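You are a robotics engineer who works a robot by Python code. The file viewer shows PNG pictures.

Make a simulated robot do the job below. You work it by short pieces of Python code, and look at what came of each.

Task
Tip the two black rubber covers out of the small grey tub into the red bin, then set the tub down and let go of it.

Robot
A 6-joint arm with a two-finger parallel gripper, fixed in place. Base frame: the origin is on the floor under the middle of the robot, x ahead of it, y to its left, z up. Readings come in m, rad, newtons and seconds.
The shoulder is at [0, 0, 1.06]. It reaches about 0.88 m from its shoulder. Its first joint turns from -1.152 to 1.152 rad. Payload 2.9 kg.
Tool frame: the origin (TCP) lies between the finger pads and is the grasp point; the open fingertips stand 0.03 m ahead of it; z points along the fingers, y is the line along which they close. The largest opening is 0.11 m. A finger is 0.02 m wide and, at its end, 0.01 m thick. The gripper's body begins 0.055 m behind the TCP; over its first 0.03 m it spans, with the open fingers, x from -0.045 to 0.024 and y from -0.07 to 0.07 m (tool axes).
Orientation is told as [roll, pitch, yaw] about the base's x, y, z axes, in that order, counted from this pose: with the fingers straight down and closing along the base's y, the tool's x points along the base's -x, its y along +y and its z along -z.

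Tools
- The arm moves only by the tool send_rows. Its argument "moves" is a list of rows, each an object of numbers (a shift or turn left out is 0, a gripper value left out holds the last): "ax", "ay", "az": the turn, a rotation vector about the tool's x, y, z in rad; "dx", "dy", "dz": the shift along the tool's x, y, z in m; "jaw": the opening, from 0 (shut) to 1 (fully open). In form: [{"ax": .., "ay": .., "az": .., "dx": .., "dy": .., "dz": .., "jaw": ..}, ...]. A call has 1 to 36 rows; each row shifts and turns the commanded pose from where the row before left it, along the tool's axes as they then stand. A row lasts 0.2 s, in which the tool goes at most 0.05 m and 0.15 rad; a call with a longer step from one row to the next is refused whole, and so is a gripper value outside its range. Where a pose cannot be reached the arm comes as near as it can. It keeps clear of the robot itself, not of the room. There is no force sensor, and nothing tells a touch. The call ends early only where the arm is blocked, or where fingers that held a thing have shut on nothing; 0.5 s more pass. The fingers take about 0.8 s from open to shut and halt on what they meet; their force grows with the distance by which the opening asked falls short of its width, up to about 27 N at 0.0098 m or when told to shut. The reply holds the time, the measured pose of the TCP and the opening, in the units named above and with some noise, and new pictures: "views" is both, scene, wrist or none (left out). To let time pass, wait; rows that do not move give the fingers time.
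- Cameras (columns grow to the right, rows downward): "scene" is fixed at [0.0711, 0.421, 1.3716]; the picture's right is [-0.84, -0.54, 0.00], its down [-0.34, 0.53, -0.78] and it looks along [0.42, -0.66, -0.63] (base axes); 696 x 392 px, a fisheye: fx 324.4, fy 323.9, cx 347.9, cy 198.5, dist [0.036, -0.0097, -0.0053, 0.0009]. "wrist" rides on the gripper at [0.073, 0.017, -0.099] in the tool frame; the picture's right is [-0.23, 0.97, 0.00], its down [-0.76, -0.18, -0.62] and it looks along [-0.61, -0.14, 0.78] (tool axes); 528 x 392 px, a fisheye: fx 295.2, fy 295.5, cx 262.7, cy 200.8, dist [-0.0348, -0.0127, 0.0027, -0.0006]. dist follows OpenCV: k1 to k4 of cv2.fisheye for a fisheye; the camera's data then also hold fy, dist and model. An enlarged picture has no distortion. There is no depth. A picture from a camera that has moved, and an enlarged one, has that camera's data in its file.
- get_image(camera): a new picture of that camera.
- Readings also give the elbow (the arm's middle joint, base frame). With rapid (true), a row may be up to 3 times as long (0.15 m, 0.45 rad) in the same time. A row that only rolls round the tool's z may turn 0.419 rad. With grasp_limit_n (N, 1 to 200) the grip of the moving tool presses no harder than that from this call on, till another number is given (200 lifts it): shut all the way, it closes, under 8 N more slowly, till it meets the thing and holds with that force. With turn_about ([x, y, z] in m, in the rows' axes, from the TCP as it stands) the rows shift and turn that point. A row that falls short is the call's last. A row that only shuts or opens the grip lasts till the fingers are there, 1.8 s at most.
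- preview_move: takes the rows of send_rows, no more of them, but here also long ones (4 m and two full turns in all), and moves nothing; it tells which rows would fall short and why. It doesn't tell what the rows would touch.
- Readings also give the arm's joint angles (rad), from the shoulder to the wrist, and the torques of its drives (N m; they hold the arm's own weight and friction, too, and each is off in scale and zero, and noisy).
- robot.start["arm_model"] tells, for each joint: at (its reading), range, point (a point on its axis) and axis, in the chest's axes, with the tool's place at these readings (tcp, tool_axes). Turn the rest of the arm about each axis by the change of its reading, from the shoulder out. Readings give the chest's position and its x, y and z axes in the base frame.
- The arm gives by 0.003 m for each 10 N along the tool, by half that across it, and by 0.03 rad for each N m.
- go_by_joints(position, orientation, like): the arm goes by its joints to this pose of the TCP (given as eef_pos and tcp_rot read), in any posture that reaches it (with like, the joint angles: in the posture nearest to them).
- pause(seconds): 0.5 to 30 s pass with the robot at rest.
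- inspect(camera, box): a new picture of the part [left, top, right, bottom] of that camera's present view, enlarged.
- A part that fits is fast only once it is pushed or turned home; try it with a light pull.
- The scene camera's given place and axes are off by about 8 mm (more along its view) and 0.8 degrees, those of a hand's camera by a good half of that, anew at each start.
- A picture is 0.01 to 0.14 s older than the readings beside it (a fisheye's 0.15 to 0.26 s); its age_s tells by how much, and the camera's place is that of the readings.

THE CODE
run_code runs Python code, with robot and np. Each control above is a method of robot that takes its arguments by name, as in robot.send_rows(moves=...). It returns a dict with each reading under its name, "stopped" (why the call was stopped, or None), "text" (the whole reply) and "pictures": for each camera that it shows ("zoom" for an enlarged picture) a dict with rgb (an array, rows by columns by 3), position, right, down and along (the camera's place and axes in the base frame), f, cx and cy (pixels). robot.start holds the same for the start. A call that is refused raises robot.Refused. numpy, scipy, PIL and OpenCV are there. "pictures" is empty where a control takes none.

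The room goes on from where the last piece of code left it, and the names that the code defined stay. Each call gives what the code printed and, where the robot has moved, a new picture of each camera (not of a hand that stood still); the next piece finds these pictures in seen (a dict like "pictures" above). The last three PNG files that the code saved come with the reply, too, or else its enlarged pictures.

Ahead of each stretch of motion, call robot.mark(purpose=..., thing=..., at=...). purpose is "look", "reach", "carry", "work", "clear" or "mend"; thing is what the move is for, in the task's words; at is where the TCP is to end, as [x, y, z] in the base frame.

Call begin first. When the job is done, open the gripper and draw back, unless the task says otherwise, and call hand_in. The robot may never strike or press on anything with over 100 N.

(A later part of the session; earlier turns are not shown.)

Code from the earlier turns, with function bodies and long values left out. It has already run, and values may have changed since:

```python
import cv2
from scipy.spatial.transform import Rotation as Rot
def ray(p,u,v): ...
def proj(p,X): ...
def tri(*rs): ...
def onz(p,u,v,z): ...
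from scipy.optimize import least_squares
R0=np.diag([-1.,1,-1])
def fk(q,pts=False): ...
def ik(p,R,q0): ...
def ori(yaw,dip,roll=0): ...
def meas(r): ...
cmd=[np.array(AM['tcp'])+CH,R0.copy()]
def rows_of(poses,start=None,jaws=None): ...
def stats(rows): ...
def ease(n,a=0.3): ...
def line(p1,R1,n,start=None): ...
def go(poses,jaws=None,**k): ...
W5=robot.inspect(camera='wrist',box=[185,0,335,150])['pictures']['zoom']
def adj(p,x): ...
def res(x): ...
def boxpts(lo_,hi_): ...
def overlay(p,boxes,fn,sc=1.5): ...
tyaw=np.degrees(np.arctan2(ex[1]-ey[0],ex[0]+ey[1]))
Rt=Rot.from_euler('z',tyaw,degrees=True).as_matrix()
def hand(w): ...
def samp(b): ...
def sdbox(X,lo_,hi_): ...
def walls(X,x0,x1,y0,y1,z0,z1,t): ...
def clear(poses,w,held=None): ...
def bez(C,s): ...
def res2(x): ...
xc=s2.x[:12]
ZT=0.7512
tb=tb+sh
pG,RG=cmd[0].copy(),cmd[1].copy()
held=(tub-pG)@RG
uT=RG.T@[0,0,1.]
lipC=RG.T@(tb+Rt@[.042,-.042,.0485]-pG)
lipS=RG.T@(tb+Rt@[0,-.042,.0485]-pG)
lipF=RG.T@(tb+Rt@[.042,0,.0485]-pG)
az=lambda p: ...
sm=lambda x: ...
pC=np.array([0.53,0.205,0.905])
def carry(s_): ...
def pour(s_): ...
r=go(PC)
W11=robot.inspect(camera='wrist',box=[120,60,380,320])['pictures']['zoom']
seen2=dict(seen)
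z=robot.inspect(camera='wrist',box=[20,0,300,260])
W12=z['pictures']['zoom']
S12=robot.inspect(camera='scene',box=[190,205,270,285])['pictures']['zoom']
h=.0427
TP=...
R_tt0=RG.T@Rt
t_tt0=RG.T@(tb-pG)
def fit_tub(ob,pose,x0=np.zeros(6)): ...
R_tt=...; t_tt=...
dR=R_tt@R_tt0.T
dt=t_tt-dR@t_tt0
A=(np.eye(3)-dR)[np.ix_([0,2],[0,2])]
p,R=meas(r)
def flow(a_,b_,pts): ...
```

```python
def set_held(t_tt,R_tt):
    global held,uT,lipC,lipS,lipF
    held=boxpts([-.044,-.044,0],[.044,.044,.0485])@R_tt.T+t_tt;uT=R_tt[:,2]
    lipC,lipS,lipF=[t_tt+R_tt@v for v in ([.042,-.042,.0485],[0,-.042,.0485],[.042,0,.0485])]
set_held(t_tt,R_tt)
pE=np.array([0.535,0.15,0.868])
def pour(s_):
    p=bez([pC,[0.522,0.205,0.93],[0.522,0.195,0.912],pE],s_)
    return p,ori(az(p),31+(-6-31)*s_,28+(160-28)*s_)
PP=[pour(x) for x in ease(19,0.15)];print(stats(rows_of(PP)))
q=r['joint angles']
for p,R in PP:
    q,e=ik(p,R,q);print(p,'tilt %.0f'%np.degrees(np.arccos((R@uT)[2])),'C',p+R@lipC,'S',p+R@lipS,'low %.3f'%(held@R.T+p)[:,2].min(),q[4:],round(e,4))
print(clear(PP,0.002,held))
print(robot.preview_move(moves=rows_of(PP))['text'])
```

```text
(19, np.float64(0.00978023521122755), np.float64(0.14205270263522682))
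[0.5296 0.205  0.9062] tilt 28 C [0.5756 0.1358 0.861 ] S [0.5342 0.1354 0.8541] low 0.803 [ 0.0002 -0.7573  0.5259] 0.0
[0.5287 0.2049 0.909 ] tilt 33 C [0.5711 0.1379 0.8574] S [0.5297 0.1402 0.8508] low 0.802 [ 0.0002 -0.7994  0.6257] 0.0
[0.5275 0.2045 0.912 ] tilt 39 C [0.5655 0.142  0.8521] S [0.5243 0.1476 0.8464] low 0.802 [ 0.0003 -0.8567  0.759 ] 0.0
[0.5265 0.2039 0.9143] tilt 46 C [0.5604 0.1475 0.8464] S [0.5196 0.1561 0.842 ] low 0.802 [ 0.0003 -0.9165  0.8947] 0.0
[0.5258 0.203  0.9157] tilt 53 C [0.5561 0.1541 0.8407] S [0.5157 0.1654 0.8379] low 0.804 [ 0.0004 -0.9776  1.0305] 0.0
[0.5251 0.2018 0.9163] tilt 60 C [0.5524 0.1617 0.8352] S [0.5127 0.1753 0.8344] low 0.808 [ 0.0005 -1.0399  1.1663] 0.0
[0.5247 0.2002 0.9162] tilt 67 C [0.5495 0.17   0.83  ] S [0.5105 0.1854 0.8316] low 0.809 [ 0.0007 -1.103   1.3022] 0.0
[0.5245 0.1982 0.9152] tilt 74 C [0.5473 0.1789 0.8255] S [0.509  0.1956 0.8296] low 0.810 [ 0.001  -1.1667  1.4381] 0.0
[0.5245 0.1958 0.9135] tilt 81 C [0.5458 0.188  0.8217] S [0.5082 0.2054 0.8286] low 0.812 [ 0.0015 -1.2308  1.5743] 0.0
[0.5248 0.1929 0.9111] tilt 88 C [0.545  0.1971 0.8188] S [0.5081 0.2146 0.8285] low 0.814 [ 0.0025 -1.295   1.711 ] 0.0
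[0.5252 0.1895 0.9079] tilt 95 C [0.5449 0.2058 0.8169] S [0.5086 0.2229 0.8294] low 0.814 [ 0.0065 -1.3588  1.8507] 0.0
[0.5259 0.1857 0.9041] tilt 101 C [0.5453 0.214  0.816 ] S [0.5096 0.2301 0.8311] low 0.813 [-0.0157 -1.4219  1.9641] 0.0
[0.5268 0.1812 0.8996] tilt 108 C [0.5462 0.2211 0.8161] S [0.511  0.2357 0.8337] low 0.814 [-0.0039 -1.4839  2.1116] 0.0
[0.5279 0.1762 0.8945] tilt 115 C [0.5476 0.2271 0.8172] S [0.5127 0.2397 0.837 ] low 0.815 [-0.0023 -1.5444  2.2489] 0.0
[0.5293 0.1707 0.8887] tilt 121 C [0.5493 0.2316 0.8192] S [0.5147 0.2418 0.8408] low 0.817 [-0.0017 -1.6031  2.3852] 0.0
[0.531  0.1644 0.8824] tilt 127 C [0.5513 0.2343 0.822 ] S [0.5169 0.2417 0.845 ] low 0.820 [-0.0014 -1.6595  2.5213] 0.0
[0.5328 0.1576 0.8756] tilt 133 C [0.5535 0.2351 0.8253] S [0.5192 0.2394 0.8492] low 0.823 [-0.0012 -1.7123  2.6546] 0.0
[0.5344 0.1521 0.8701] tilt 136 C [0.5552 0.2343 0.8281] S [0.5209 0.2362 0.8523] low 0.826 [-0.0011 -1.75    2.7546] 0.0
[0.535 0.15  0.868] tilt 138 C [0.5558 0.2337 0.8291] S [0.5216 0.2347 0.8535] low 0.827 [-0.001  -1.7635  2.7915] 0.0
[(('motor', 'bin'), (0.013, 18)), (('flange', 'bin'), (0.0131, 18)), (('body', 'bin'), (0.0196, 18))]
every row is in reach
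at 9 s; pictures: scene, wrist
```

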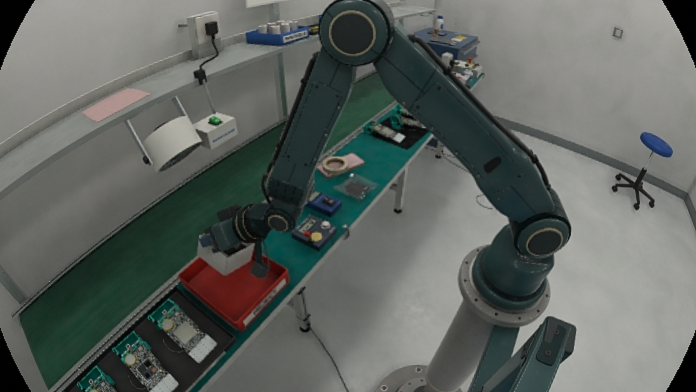

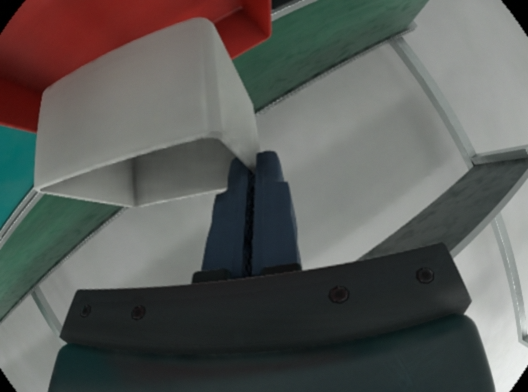

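```python
print('tub',flow(seen2['wrist'],seen['wrist'],[(37,190),(205,19),(135,205),(42,92),(218,139)]),'background',flow(seen2['wrist'],seen['wrist'],[(474,160),(398,37),(270,36)]))
pE=np.array([0.535,0.15,0.875])
PP=[pour(x) for x in ease(19,0.15)];print(stats(rows_of(PP)),clear(PP,0.002,held))
W15=robot.inspect(camera='wrist',box=[205,125,305,225])['pictures']['zoom']
```

```text
tub [[0.03999999910593033, -0.03999999910593033], [-0.0, 0.07000000029802322], [0.05999999865889549, 0.12999999523162842], [0.019999999552965164, 0.029999999329447746], [-0.009999999776482582, -0.10999999940395355]] background [[-0.05000000074505806, -0.03999999910593033], [0.09000000357627869, 0.03999999910593033], [0.07999999821186066, 0.03999999910593033]]
(19, np.float64(0.009106171466597287), np.float64(0.14205270263522682)) [(('motor', 'bin'), (0.0196, 18)), (('flange', 'bin'), (0.0201, 18)), (('body', 'bin'), (0.0266, 18))]
at 9 s; pictures: 044_zoom.png
```

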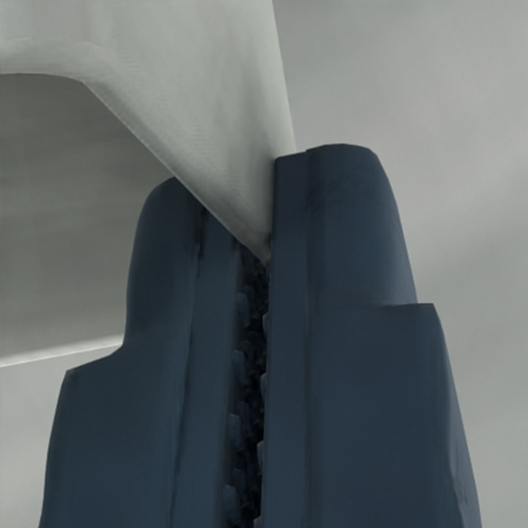

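```python
r=robot.pause(seconds=0.5);print(r['text'])
g_=robot.get_image(camera='wrist')['pictures']['wrist']
print('tub',flow(seen2['wrist'],g_,[(37,190),(205,19),(135,205),(42,92),(218,139)]),'background',flow(seen2['wrist'],g_,[(474,160),(398,37),(270,36)]))
W16=robot.inspect(camera='wrist',box=[205,125,305,225])['pictures']['zoom']
S13=robot.inspect(camera='scene',box=[190,205,270,285])['pictures']['zoom']
```

```text
time: 9.5
eef_pos: [0.5304, 0.2051, 0.9042]
tcp_rot: [0.666, -0.855, -0.433]
width: 0.002
joint angles: [-0.368, 0.784, 0.0, 2.068, -0.002, -0.738, 0.489]
joint torques: [0.94, -20.34, -1.64, -4.62, -0.1, -1.01, -0.13]
elbow: [0.2601, 0.1026, 1.3009]
chest position: [-0.0002, 0.0003, 1.0605]
chest axes: [[1.0, 0.0, 0.0], [0.0, 1.0, 0.0], [0.0, 0.0, 1.0]]
tub [[1.9700000286102295, 1.0], [0.10999999940395355, -0.18000000715255737], [0.8700000047683716, -0.2199999988079071], [0.019999999552965164, -0.3400000035762787], [0.07000000029802322, 0.11999999731779099]] background [[1.25, -3.2300000190734863], [-1.0299999713897705, -2.4800000190734863], [-3.190000057220459, 1.2699999809265137]]
at 10 s; pictures: scene, wrist, 047_zoom.png, 048_zoom.png
```

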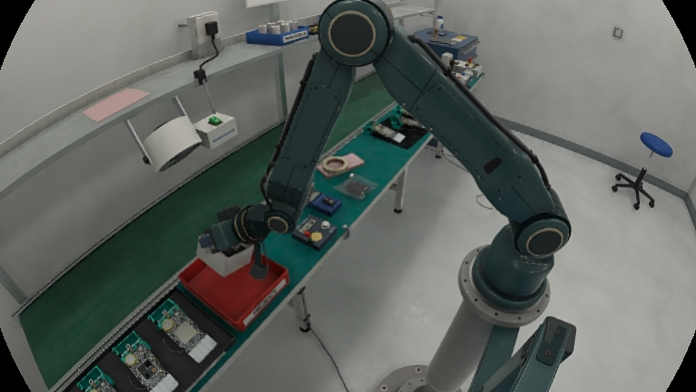

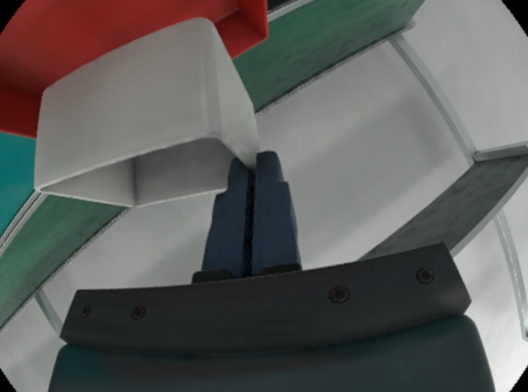

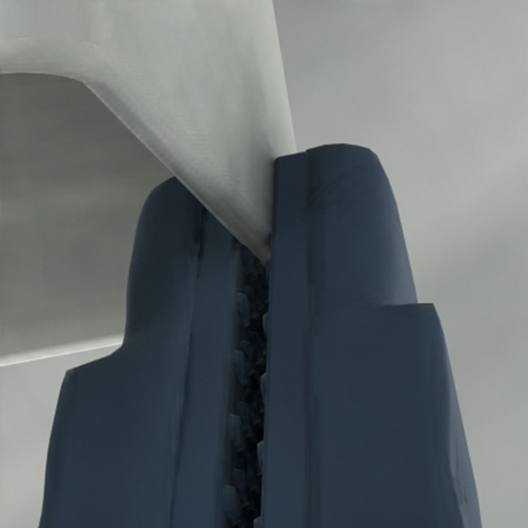

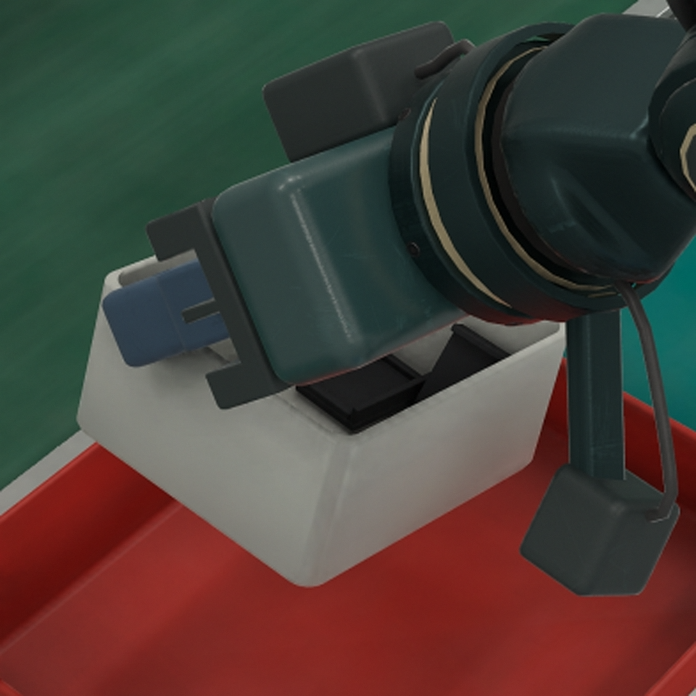

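```python
robot.mark(purpose='work',thing='tip the two black rubber covers into the red bin',at=pE.tolist())
r=go(PP)
S14=robot.inspect(camera='scene',box=[160,180,320,340])['pictures']['zoom']
W17=robot.inspect(camera='wrist',box=[40,60,300,320])['pictures']['zoom']
```

```text
time: 13.7
eef_pos: [0.5352, 0.1499, 0.8741]
tcp_rot: [1.865, 1.208, -1.02]
width: 0.002
joint angles: [-0.274, 1.196, 0.0, 2.028, 0.002, -1.756, 2.796]
joint torques: [0.91, -20.7, -2.1, -1.79, -0.22, -1.32, -0.08]
elbow: [0.3393, 0.0953, 1.1689]
joints allow a turn about the tool's z of: [0.175, -5.76]
chest position: [-0.0002, 0.0003, 1.0605]
chest axes: [[1.0, 0.0, 0.0], [0.0, 1.0, 0.0], [0.0, 0.0, 1.0]]
stopped None err [ 0.0002 -0.0001 -0.0009] [0.0001 0.0017 0.0015]
at 14 s; pictures: scene, wrist, 051_zoom.png, 052_zoom.png
```

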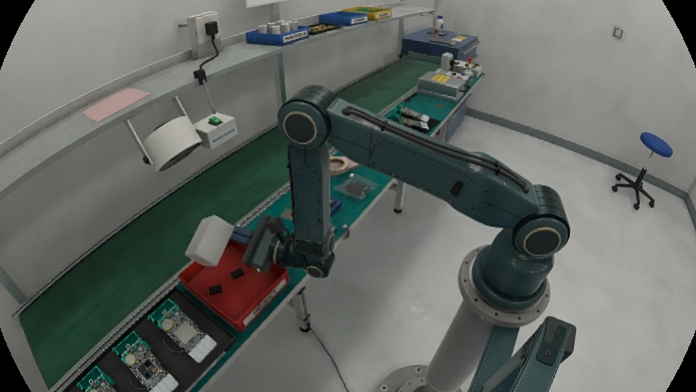

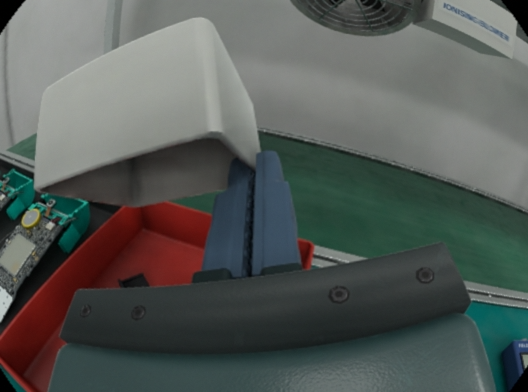

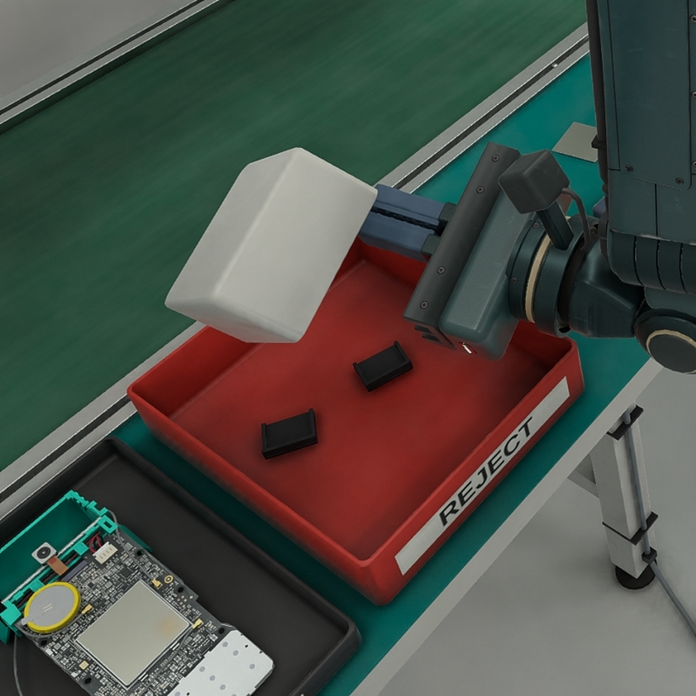

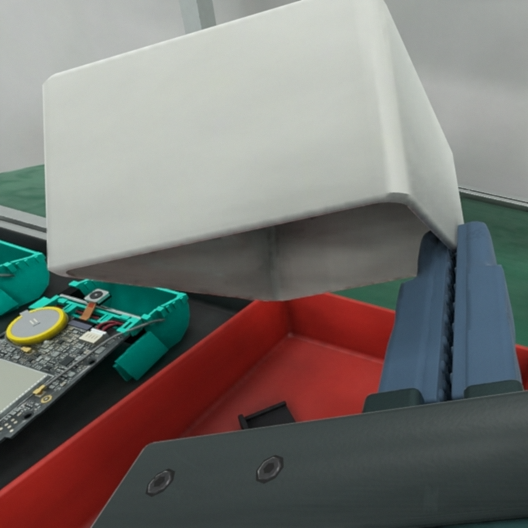

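```python
poseC=(np.array([0.5303,0.2053,0.9042]),Rot.from_euler('xyz',[0.6665,-0.856,-0.4335]).as_matrix()@R0)
Wf=seen2['wrist']
print('before lift');tA,RA_=fit_tub([(Wf,'NM',(48,252)),(Wf,'bNM',(37,141)),(Wf,'bNP',(208,74)),(W11,'NP',(236,334)),(W11,'bNP',(195,54)),(W11,'bFP',(285,177))],poseC)
print('now');t_tt,R_tt=fit_tub([(W12,'NP',(432,418)),(W12,'NM',(246,455)),(W12,'FM',(367,470)),(W12,'bNM',(242,353)),(W12,'bNP',(417,304)),(W11,'NP',(218,180)),(W11,'FM',(62,301)),(W11,'bFP',(278,122)),
(S13,'NP',(349,437)),(S13,'bNP',(311,587)),(S13,'bFP',(78,424)),(S13,'FP',(107,275)),(S13,'NM',(562,328)),(S13,'bNM',(531,460))],poseC)
print('now, wrist only');fit_tub([(W17,'NP',(402,197)),(W17,'NM',(55,271)),(W17,'FM',(271,300)),(W17,'bNM',(46,77)),(W17,'bFP',(452,153))],meas(r))
set_held(t_tt,R_tt)
RP=Rt@R_tt.T;pP=tb-RP@t_tt;print(pP,RP,Rot.from_matrix(RP@R0).as_euler('xyz',degrees=True))
print('rail',[onz(adj(W5,xc),*uv,ZT) for uv in [(10,366),(85,357),(425,313)]])
```

```text
before lift
rot deg [-1.19   -2.7911 -0.196 ] shift [-0.002  -0.     -0.0002] res [-2.6 -1.   1.7  0.8  0.2 -0.9  1.1  0.  -1.1  0.9  0.3 -0.5]
now
rot deg [-0.6613 -6.7185  0.407 ] shift [0.0146 0.0008 0.0152] res [ 0.3  0.6  0.8  1.4 -0.7  0.3  1.6  1.3  0.   0.3 -1.2  1.1  3.6 -1.4
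 -1.   0.1 -2.3  1.8 -2.4 -0.9  1.1 -0.   2.7  2.8  6.  -0.7 -2.3  1.3]
now, wrist only
rot deg [ 0.0489 -6.8318  0.5341] shift [0.0148 0.0005 0.0158] res [ 1.3  0.7 -2.5 -1.4  4.4 -1.4  0.5  1.2 -3.3  0.4]
[0.5739 0.0808 0.8164] [[-0.6813 -0.2375  0.6924]
 [-0.176   0.9713  0.1599]
 [-0.7105 -0.013  -0.7035]] [ -1.0545 -45.278   14.4876]
rail [array([ 0.6443, -0.0543,  0.7512]), array([ 0.6448, -0.0245,  0.7512]), array([0.6443, 0.118 , 0.7512])]
at 14 s; pictures: none, as the robot has not moved
```

```python
RP=ori(tyaw,44.8,0);pP=tb+[-.002,0,-.0003]-RP@t_tt;print(pP,(held@RP.T+pP)[::2])
N=31
sr=np.r_[ease(24,0.2),np.ones(N-24)]
sp=ease(N,0.25)
PB=[]
for i in range(N):
    t=(i+1)/N
    xy=pE[:2]+(pP-pE)[:2]*sm(t/0.82)
    z=pE[2]+(0.932-pE[2])*sm(t/0.40)+(pP[2]-0.932)*sm((t-0.47)/0.53)
    p=np.r_[xy,z];s_=sr[i]
    PB.append((p,ori(az(p)+(tyaw-az(p))*sm((s_-.5)/.5),-6+50.8*s_,160*(1-s_))))
print(stats(rows_of(PB)))
q=r['joint angles']
for p,R in PB:
    q,e=ik(p,R,q);print(p,'tilt %.0f'%np.degrees(np.arccos(min(1,(R@uT)[2]))),'low %.3f'%(held@R.T+p)[:,2].min(),q[4:],round(e,4))
print(clear(PB,0.002,held))
print(robot.preview_move(moves=rows_of(PB))['text'])
```

```text
[0.572  0.08   0.8167] [[ 0.5456 -0.0151  0.7504]
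 [ 0.524   0.0702  0.7515]
 [ 0.6309  0.0065  0.7503]
 [ 0.6093  0.0918  0.7514]]
(31, np.float64(0.010674855620392486), np.float64(0.14785081302896994))
[0.5352 0.1497 0.8761] tilt 137 low 0.835 [-0.0011 -1.7477  2.7694] 0.0
[0.5357 0.1488 0.879 ] tilt 135 low 0.832 [-0.0012 -1.7206  2.7052] 0.0
[0.5364 0.1473 0.8834] tilt 131 low 0.828 [-0.0013 -1.6772  2.6058] 0.0
[0.5375 0.1453 0.889 ] tilt 125 low 0.825 [-0.0016 -1.6204  2.4817] 0.0
[0.5387 0.1429 0.8953] tilt 119 low 0.822 [-0.0022 -1.5546  2.3457] 0.0
[0.5402 0.1401 0.9021] tilt 112 low 0.821 [-0.004  -1.4843  2.208 ] 0.0
[0.5419 0.137  0.909 ] tilt 105 low 0.822 [-0.0426 -1.4102  2.0331] 0.0
[0.5437 0.1336 0.9156] tilt 99 low 0.824 [ 0.0043 -1.3333  1.9444] 0.0
[0.5456 0.1299 0.9215] tilt 92 low 0.828 [ 0.0019 -1.2547  1.8061] 0.0
[0.5477 0.126  0.9264] tilt 84 low 0.827 [ 0.0012 -1.1755  1.6694] 0.0
[0.5498 0.122  0.93  ] tilt 77 low 0.826 [ 0.0008 -1.0973  1.5331] 0.0
[0.552  0.1179 0.9318] tilt 70 low 0.824 [ 0.0006 -1.0213  1.3969] 0.0
[0.5541 0.1138 0.932 ] tilt 63 low 0.823 [-0.003  -0.9481  1.2572] 0.0
[0.5563 0.1097 0.932 ] tilt 56 low 0.823 [-0.0128 -0.8745  1.1109] 0.0
[0.5585 0.1056 0.9318] tilt 49 low 0.822 [-0.0271 -0.8008  0.9594] 0.0
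[0.5605 0.1017 0.9295] tilt 42 low 0.821 [-0.0444 -0.7311  0.8042] 0.0
[0.5625 0.0979 0.9252] tilt 35 low 0.819 [-0.063  -0.6658  0.6469] 0.0
[0.5644 0.0944 0.919 ] tilt 28 low 0.817 [-0.081  -0.604   0.4891] 0.0
[0.5661 0.0911 0.9114] tilt 22 low 0.816 [-0.0965 -0.5453  0.3328] 0.0
[0.5677 0.0882 0.9025] tilt 15 low 0.815 [-0.1079 -0.4894  0.1806] 0.0
[0.569  0.0856 0.8928] tilt 9 low 0.813 [-0.1142 -0.4417  0.0451] 0.0
[0.5702 0.0835 0.8826] tilt 5 low 0.810 [-0.1162 -0.4086 -0.0609] 0.0
[0.5711 0.0818 0.8721] tilt 2 low 0.804 [-0.1168 -0.3946 -0.129 ] 0.0
[0.5717 0.0806 0.8616] tilt 1 low 0.795 [-0.1185 -0.4023 -0.1553] 0.0
[0.572  0.08   0.8516] tilt 1 low 0.785 [-0.1207 -0.4208 -0.1595] 0.0
[0.572  0.08   0.8422] tilt 1 low 0.776 [-0.1219 -0.438  -0.1621] 0.0
[0.572  0.08   0.8338] tilt 1 low 0.767 [-0.1229 -0.4529 -0.1643] 0.0
[0.572  0.08   0.8268] tilt 1 low 0.760 [-0.1237 -0.4651 -0.1661] 0.0
[0.572  0.08   0.8214] tilt 1 low 0.755 [-0.1244 -0.4743 -0.1675] 0.0
[0.572  0.08   0.8179] tilt 1 low 0.751 [-0.1248 -0.48   -0.1684] 0.0
[0.572  0.08   0.8167] tilt 1 low 0.750 [-0.125  -0.482  -0.1687] 0.0
[(('held', 'table'), (-0.0009, 30)), (('tip1', 'bin'), (0.0173, 30)), (('motor', 'bin'), (0.0209, 0)), (('fin1', 'bin'), (0.0209, 30)), (('flange', 'bin'), (0.0214, 0)), (('held', 'bin'), (0.0231, 23)), (('body', 'bin'), (0.0273, 0)), (('held', 'meter'), (0.0275, 25)), (('stalk', 'lever'), (0.0281, 30))]
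every row is in reach
at 14 s; pictures: scene, wrist
```

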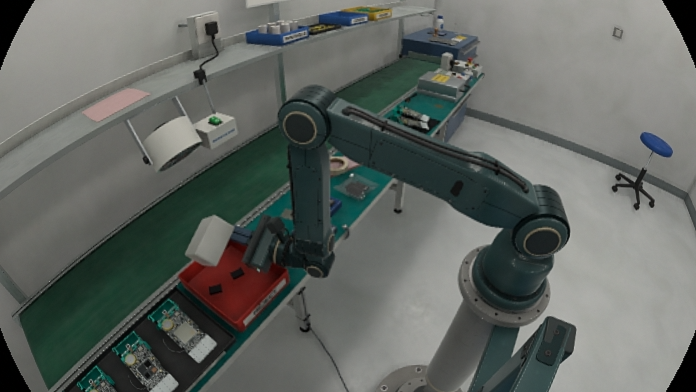

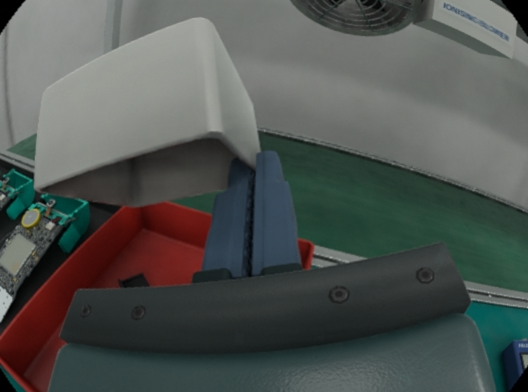

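```python
robot.mark(purpose='carry',thing='small grey tub',at=pP.tolist())
r=go(PB)
S15=robot.inspect(camera='scene',box=[225,175,345,295])['pictures']['zoom']
W18=robot.inspect(camera='wrist',box=[120,0,320,200])['pictures']['zoom']
```

```text
time: 20.3
eef_pos: [0.5727, 0.0788, 0.8169]
tcp_rot: [-0.002, -0.787, 0.239]
width: 0.002
joint angles: [-0.089, 0.953, 0.0, 1.888, -0.119, -0.478, -0.161]
joint torques: [0.63, -20.46, -2.13, -4.75, -0.34, -0.61, -0.05]
elbow: [0.3164, 0.0281, 1.2501]
joints allow a turn about the tool's z of: [3.142, -2.793]
chest position: [-0.0002, 0.0003, 1.0605]
chest axes: [[1.0, 0.0, 0.0], [0.0, 1.0, 0.0], [0.0, 0.0, 1.0]]
stopped None err [ 0.0007 -0.0012  0.0002] [-0.0018  0.0015 -0.0062]
at 20 s; pictures: scene, wrist, 057_zoom.png, 058_zoom.png
```

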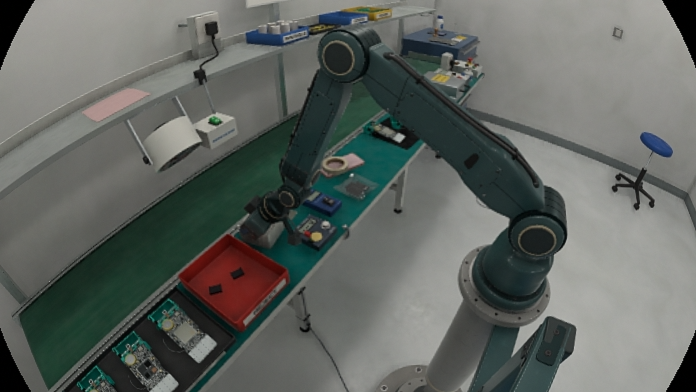

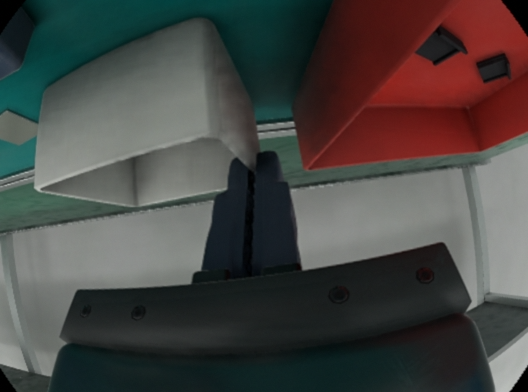

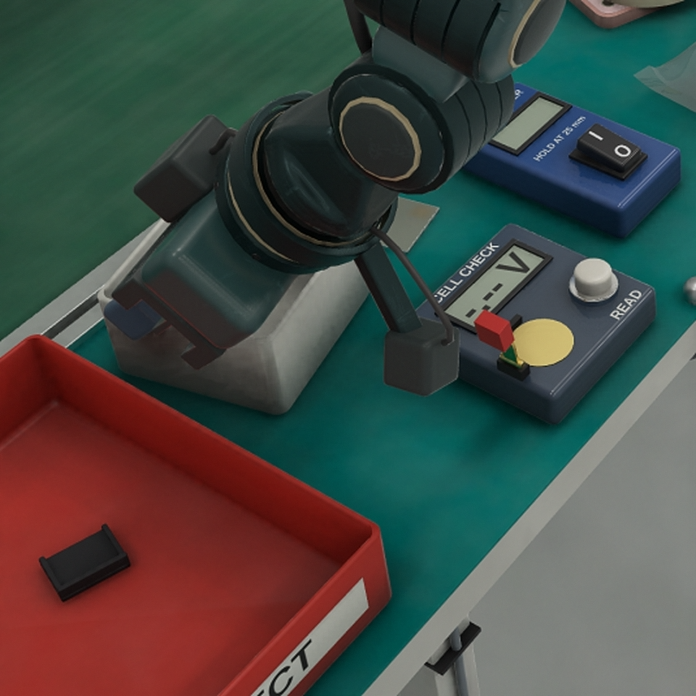

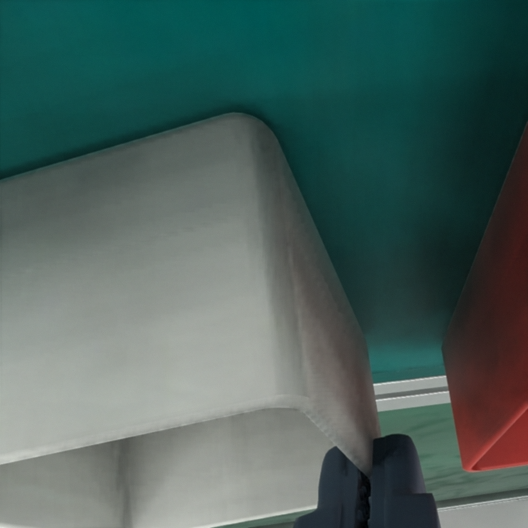

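```python
pU=cmd[0]+Rt@np.array([-0.09,0,0.11])
robot.mark(purpose='clear',thing='small grey tub',at=pU.tolist())
PU=[(cmd[0],cmd[1])]+line(pU,cmd[1],8)
print(clear(PU,0.022)[:4],clear(PU[3:],0.11)[:4])
r=go(PU,jaws=[0.2,None,None,None,1.0]+[None]*4)
S16=robot.inspect(camera='scene',box=[170,170,350,340])['pictures']['zoom']
S17=robot.inspect(camera='scene',box=[225,175,345,295])['pictures']['zoom']
```

```text
[(('tip1', 'bin'), (0.0078, 0)), (('tip1', 'tub'), (0.0092, 0)), (('fin1', 'tub'), (0.0096, 0)), (('tip-1', 'tub'), (0.0103, 1))] []
time: 23.1
eef_pos: [0.4847, 0.0564, 0.9241]
tcp_rot: [-0.003, -0.787, 0.249]
width: 0.1097
joint angles: [-0.035, 0.567, 0.0, 2.257, -0.164, -0.454, -0.223]
joint torques: [0.74, -15.89, -1.85, -4.33, -0.47, -0.79, -0.09]
elbow: [0.221, 0.0047, 1.3542]
joints allow a turn about the tool's z of: [3.142, -2.793]
chest position: [-0.0002, 0.0003, 1.0605]
chest axes: [[1.0, 0.0, 0.0], [0.0, 1.0, 0.0], [0.0, 0.0, 1.0]]
stopped None err [ 0.     -0.0019 -0.0026] [-0.0025  0.0013  0.0031]
at 23 s; pictures: scene, wrist, 061_zoom.png, 062_zoom.png
```

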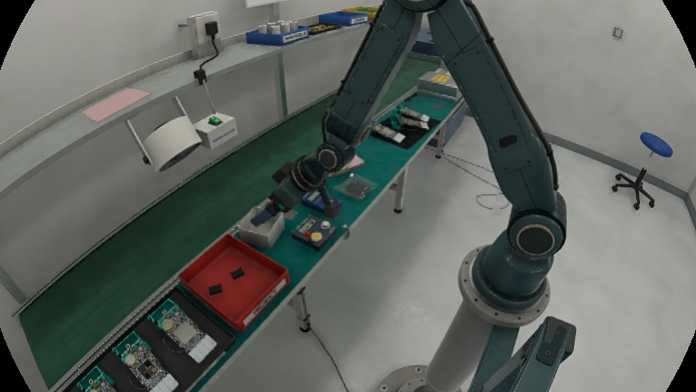

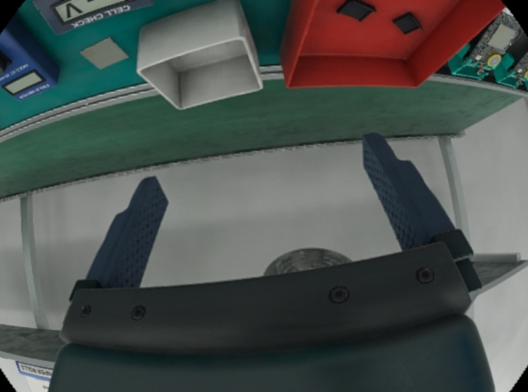

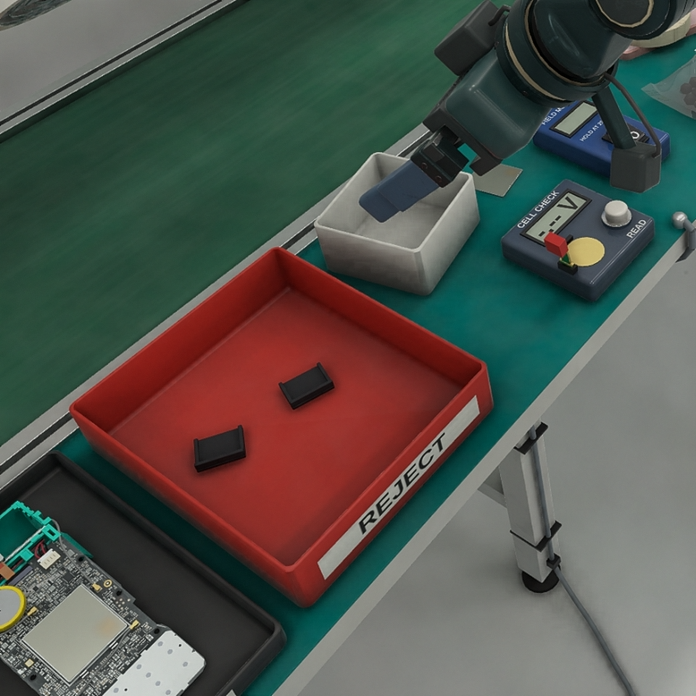

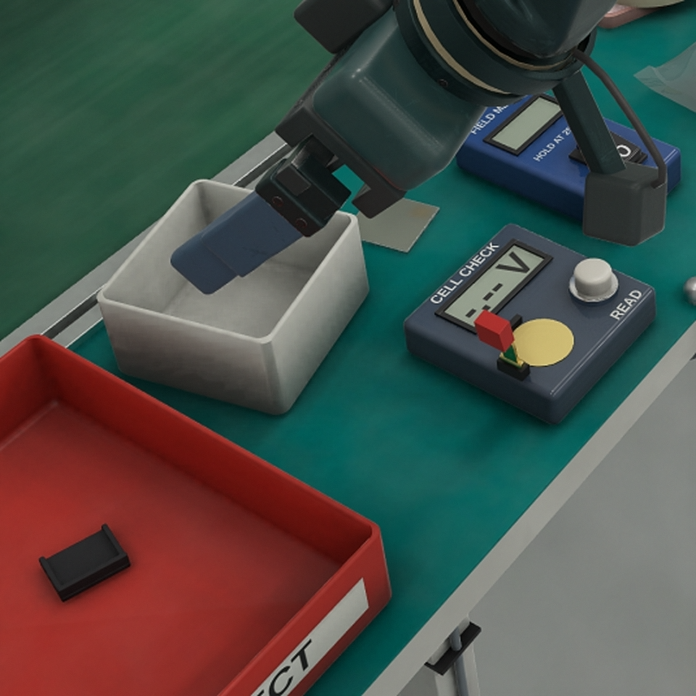

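Request:
hand_in()

```text
Handed in.
```

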